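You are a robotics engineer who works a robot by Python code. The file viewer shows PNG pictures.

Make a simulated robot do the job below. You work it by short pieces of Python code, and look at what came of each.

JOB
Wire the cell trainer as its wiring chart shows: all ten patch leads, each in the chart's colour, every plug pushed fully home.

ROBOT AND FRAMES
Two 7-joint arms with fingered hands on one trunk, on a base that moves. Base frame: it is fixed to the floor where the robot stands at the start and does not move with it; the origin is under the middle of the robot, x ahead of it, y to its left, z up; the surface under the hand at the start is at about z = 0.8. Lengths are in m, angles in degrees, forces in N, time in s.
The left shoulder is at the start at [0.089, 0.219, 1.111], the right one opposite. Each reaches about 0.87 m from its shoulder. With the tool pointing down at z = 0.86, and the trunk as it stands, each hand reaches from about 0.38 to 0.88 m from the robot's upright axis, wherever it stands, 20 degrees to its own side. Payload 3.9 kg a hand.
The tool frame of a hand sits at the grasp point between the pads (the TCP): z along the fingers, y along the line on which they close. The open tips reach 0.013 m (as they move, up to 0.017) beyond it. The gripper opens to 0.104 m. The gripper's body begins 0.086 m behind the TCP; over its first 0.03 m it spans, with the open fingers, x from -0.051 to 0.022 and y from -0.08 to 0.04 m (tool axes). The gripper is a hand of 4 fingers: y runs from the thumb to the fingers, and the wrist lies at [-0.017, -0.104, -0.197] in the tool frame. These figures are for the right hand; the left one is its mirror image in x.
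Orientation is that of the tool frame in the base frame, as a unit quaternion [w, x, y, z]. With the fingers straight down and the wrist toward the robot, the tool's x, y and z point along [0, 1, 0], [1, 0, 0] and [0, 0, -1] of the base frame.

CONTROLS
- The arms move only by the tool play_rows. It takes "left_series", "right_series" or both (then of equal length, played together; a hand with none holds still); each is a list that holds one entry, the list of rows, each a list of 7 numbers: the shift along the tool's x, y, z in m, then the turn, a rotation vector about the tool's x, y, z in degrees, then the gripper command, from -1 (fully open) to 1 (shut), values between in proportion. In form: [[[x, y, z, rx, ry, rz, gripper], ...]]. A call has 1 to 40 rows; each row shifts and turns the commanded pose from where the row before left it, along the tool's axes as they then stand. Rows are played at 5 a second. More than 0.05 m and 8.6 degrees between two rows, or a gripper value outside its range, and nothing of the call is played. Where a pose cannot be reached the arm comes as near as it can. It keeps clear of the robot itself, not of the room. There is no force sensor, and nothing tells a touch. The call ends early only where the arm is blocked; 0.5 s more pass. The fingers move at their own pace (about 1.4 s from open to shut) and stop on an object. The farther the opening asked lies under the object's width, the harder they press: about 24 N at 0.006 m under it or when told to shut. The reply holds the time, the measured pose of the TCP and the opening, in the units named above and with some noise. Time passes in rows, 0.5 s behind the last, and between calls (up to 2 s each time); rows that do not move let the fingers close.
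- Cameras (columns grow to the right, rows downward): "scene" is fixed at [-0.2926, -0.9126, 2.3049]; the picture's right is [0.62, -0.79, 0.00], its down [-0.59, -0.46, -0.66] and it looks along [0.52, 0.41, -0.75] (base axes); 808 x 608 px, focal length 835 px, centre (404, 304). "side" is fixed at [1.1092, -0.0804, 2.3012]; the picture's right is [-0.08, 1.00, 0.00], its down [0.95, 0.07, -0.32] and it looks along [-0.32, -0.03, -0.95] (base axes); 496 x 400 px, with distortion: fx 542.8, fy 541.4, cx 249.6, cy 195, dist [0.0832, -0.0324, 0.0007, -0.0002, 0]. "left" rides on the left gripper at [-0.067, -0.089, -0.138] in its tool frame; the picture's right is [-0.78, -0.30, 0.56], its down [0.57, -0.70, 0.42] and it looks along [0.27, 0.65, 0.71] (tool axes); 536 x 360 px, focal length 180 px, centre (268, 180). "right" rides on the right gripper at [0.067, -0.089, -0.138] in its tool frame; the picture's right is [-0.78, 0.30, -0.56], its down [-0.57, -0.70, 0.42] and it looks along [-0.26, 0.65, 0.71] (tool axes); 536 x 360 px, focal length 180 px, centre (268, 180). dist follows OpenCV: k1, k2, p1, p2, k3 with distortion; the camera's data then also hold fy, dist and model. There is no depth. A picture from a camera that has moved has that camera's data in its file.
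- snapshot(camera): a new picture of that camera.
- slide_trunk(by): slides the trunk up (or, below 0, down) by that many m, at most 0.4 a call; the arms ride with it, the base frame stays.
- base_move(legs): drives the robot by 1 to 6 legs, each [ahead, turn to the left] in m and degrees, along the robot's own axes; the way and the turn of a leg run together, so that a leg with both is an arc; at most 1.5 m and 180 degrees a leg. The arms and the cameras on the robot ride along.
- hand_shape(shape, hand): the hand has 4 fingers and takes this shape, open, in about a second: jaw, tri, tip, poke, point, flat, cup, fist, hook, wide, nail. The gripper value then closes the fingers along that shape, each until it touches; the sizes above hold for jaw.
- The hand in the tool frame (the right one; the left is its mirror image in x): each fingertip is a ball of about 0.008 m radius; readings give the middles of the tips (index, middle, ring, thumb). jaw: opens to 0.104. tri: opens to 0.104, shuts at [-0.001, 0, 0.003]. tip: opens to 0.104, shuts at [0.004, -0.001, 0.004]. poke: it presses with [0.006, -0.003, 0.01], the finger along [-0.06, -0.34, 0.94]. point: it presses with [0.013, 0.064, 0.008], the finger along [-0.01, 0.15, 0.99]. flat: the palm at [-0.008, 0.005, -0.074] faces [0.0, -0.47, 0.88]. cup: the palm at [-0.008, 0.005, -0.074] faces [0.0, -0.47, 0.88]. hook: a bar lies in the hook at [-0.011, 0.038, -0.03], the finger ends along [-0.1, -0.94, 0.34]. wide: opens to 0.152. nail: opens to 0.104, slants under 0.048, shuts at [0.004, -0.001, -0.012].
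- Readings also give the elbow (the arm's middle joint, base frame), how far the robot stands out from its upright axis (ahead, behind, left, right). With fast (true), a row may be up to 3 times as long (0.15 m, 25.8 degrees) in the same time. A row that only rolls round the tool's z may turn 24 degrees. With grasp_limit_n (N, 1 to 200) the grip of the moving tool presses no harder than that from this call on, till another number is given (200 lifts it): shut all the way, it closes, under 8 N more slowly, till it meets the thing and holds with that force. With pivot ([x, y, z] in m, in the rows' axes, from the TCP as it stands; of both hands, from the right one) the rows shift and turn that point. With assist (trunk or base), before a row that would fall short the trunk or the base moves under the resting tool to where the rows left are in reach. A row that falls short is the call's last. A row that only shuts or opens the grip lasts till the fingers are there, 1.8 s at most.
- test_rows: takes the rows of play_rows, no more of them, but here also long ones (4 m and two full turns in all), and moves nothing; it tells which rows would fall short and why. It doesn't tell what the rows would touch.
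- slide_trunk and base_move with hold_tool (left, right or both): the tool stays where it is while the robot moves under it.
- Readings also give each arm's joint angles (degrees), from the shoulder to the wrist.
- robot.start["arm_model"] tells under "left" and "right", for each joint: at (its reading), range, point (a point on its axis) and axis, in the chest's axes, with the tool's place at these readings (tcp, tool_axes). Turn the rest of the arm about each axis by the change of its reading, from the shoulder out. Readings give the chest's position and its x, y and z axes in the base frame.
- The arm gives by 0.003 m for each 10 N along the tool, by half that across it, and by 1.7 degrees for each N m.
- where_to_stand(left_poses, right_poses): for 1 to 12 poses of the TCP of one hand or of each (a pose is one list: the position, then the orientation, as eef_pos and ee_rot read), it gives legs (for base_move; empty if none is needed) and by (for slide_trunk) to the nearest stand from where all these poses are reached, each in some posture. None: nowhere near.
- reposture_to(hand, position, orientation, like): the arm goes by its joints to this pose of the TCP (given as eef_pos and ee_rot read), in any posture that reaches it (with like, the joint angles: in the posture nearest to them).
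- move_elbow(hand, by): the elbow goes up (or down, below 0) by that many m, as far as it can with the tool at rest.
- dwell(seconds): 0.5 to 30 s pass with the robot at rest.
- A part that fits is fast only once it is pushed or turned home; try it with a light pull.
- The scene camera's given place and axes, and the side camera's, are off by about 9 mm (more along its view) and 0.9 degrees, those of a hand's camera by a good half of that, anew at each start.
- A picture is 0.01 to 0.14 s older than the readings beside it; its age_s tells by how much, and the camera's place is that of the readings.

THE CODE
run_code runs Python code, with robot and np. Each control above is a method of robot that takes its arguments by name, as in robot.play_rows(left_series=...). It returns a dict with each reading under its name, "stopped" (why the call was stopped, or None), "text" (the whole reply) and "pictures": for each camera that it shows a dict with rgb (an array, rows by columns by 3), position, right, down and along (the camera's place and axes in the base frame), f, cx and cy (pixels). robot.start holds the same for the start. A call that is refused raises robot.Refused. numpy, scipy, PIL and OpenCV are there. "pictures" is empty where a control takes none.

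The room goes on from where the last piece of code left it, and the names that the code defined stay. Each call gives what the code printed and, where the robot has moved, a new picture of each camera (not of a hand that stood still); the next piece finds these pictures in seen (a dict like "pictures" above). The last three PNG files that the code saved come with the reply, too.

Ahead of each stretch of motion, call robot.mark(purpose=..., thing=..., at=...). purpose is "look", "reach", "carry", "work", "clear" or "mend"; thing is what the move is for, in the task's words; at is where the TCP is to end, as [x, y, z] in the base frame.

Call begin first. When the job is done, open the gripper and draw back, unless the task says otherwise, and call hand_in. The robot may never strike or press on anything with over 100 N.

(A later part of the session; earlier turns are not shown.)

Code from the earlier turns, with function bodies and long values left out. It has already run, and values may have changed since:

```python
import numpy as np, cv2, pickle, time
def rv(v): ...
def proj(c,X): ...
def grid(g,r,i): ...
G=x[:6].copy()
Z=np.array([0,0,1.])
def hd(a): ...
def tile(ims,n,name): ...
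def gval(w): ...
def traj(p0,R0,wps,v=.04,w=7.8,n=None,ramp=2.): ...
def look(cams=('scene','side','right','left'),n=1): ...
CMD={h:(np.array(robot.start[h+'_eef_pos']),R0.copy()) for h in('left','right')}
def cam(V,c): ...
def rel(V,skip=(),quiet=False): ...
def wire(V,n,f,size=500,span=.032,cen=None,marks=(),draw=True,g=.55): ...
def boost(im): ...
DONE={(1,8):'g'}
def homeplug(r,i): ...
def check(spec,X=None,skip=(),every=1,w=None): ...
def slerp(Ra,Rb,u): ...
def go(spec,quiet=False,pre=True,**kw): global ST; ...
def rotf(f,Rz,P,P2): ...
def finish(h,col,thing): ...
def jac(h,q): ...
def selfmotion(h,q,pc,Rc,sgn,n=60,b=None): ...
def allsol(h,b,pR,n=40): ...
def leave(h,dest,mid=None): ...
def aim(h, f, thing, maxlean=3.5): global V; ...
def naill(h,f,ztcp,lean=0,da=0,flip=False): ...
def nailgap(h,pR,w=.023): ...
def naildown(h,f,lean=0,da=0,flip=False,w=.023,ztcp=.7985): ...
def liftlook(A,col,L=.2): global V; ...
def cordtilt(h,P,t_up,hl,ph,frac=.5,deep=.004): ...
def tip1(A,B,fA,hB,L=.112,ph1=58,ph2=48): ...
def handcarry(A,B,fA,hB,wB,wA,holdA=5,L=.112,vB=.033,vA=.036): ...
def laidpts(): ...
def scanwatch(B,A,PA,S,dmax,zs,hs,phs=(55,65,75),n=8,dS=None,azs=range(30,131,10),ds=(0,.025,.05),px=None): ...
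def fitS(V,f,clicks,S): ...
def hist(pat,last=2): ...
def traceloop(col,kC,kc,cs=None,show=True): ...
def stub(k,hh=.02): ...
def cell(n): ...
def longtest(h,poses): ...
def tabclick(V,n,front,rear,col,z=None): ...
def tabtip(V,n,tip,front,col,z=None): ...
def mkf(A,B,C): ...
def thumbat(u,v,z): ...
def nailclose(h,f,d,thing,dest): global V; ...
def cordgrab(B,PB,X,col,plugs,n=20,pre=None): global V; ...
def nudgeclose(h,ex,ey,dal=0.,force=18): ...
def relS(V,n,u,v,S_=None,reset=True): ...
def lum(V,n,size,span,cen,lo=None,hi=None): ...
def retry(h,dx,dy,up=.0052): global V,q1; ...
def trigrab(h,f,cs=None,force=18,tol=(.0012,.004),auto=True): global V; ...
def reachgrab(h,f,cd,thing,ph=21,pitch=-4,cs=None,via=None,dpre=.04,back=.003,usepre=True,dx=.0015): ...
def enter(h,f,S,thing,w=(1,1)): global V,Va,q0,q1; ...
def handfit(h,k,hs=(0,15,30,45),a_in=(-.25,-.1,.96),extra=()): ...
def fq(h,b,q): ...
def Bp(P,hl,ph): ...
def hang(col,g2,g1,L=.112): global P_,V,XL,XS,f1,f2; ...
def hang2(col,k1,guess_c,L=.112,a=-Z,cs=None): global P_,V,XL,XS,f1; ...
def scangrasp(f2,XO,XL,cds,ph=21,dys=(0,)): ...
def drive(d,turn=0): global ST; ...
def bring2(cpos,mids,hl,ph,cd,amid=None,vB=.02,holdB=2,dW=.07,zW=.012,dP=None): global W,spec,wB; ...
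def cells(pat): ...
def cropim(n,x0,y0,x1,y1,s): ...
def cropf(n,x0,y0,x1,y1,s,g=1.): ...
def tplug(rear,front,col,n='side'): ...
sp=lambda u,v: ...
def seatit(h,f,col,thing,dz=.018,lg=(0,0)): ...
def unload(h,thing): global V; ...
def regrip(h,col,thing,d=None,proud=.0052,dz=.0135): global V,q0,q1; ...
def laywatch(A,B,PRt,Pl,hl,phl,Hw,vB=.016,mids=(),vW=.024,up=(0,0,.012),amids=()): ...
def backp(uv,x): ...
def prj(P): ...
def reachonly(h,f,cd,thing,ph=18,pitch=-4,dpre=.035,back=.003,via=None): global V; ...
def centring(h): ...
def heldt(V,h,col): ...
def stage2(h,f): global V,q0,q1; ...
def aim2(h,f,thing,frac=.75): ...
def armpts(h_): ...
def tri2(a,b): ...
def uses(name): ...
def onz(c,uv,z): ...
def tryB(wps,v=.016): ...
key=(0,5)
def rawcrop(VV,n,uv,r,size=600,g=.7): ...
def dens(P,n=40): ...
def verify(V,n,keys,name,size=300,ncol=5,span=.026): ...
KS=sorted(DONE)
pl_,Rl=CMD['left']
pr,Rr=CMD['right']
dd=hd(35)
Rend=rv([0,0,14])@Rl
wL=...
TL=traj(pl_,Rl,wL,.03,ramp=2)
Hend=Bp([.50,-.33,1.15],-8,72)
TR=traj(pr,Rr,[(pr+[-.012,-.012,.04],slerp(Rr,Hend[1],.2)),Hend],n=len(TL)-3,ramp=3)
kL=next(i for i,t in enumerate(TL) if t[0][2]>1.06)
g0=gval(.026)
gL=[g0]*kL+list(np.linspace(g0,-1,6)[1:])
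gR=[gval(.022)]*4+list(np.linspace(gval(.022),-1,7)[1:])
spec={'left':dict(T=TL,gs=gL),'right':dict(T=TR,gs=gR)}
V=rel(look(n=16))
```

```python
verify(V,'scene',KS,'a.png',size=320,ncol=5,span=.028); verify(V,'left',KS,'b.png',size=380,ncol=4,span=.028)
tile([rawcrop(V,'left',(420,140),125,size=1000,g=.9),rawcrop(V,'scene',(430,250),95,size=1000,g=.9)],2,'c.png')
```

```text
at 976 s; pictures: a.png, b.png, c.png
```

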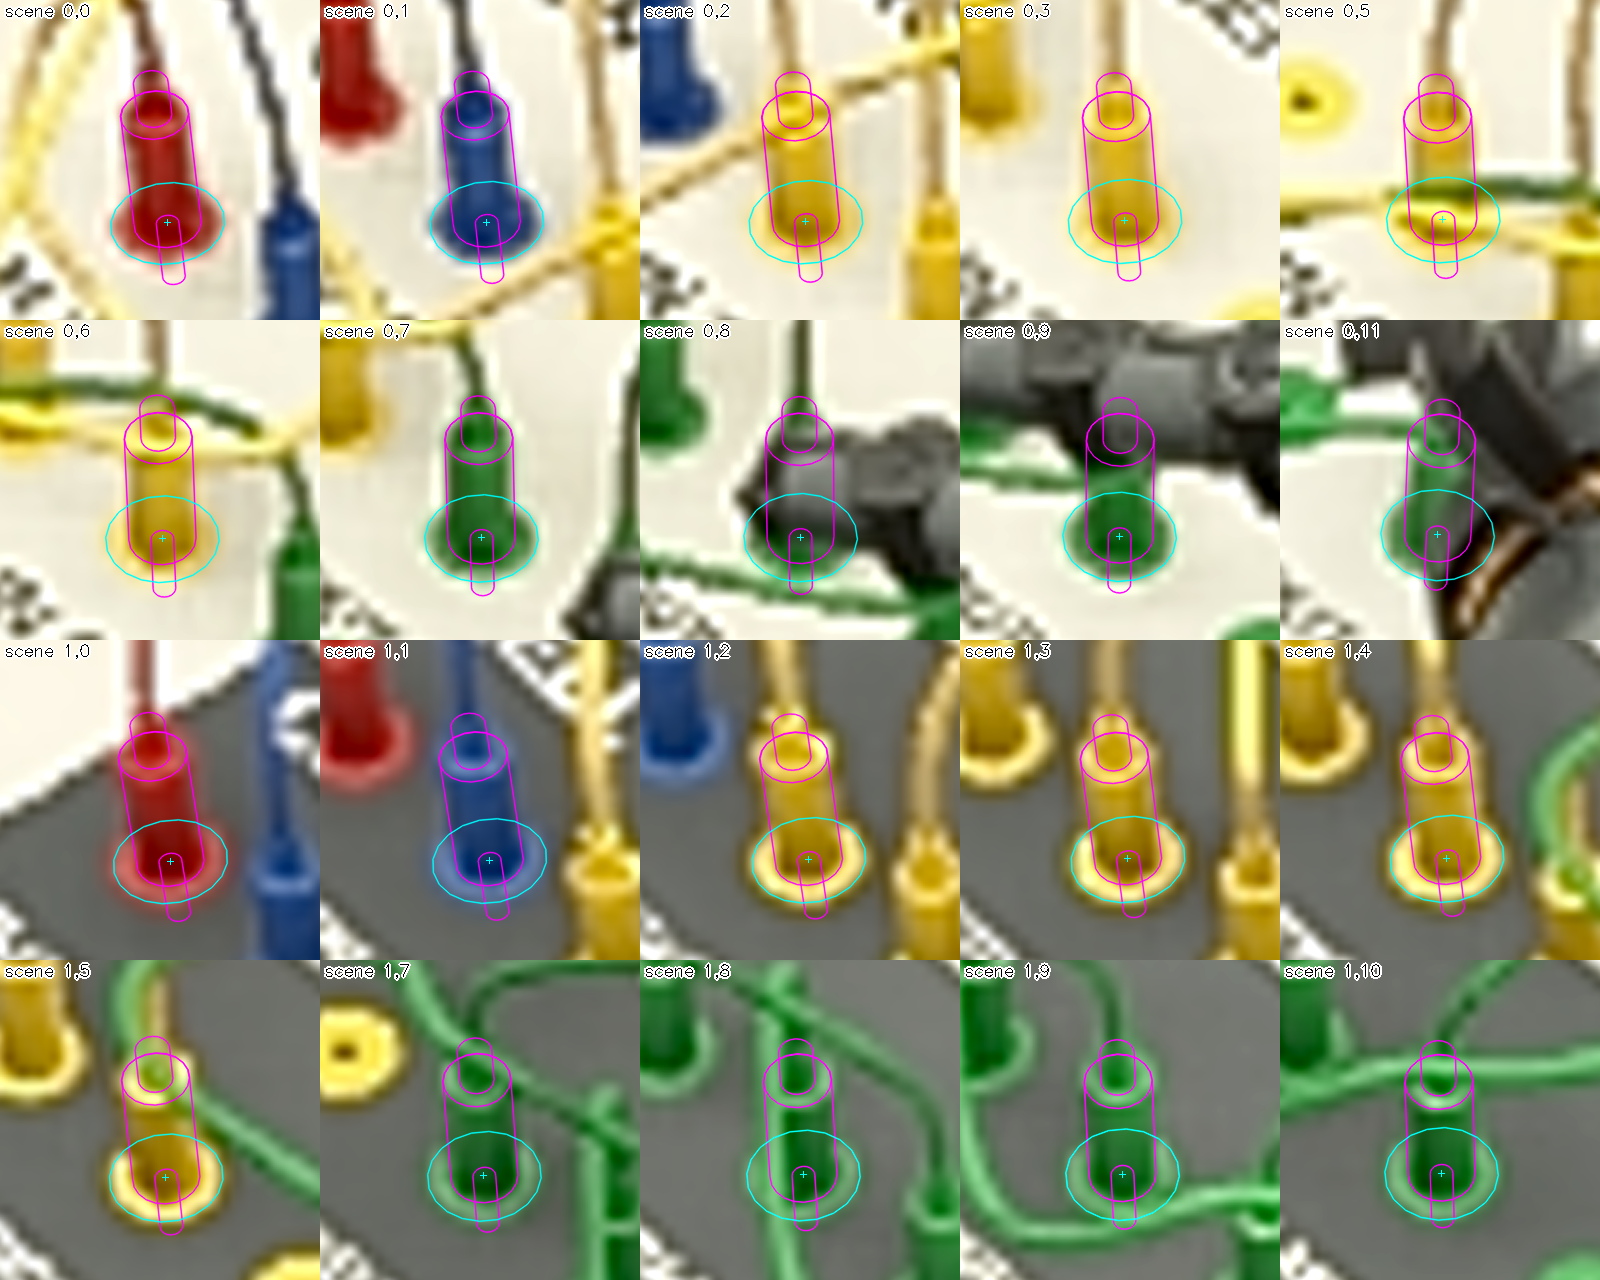

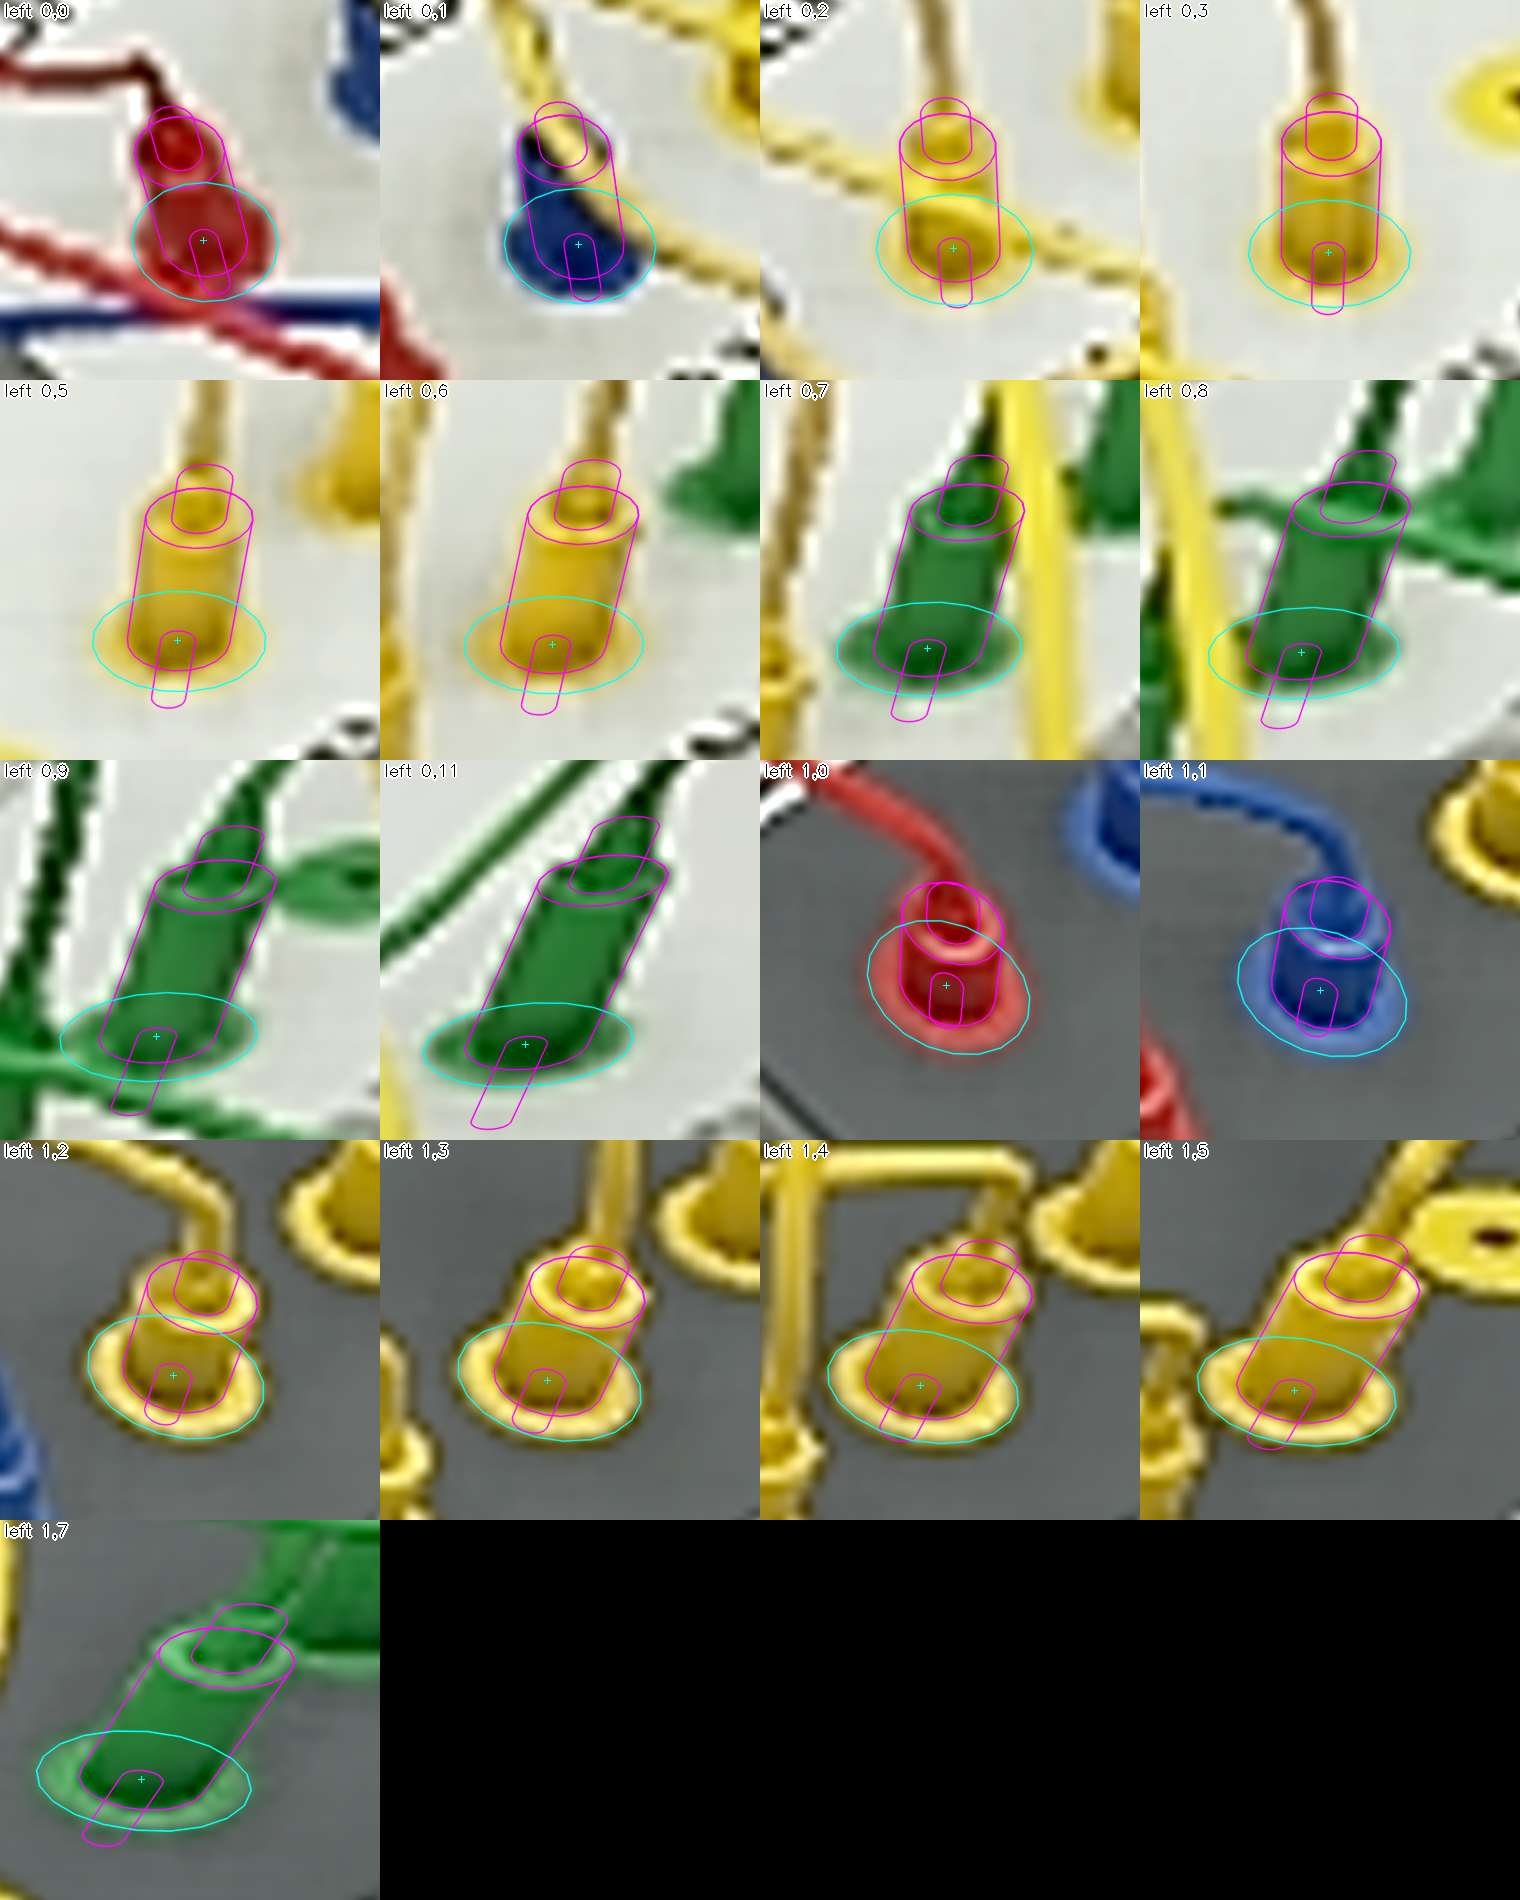

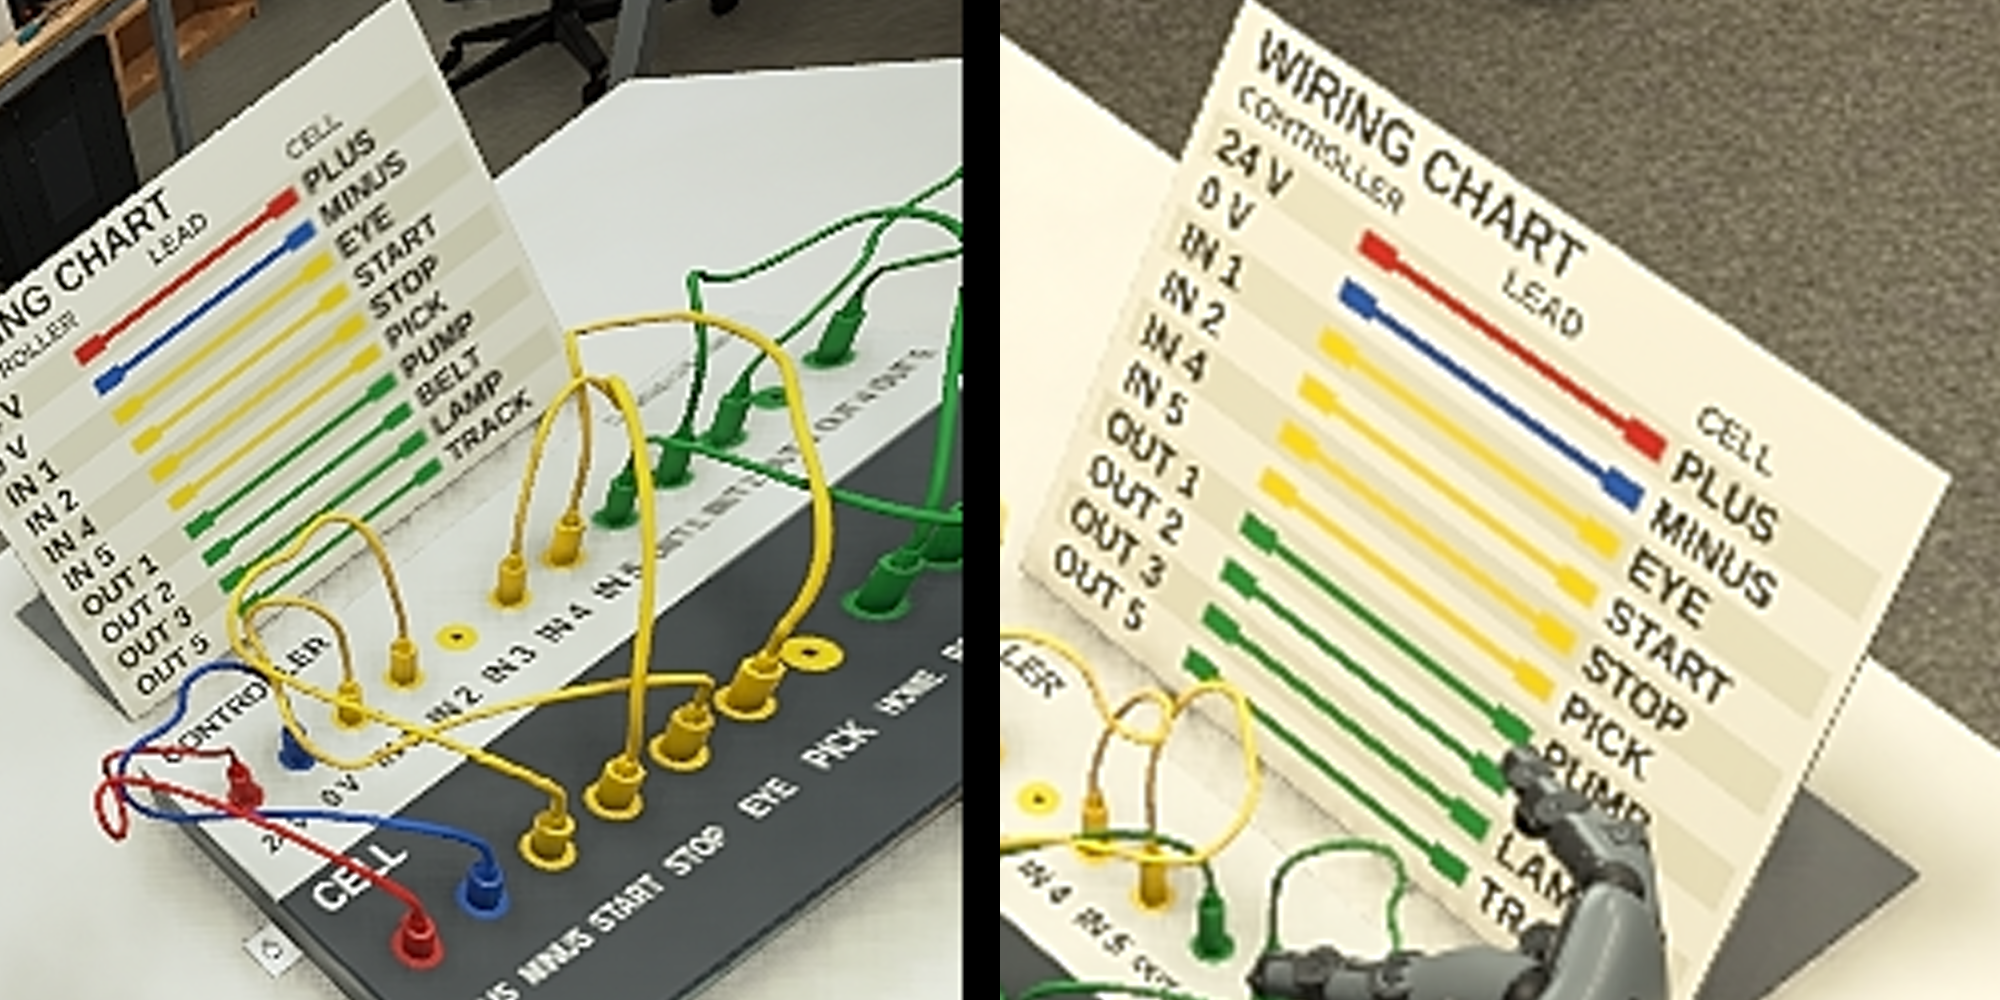

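Request:
hand_in()

```text
Handed in.
```

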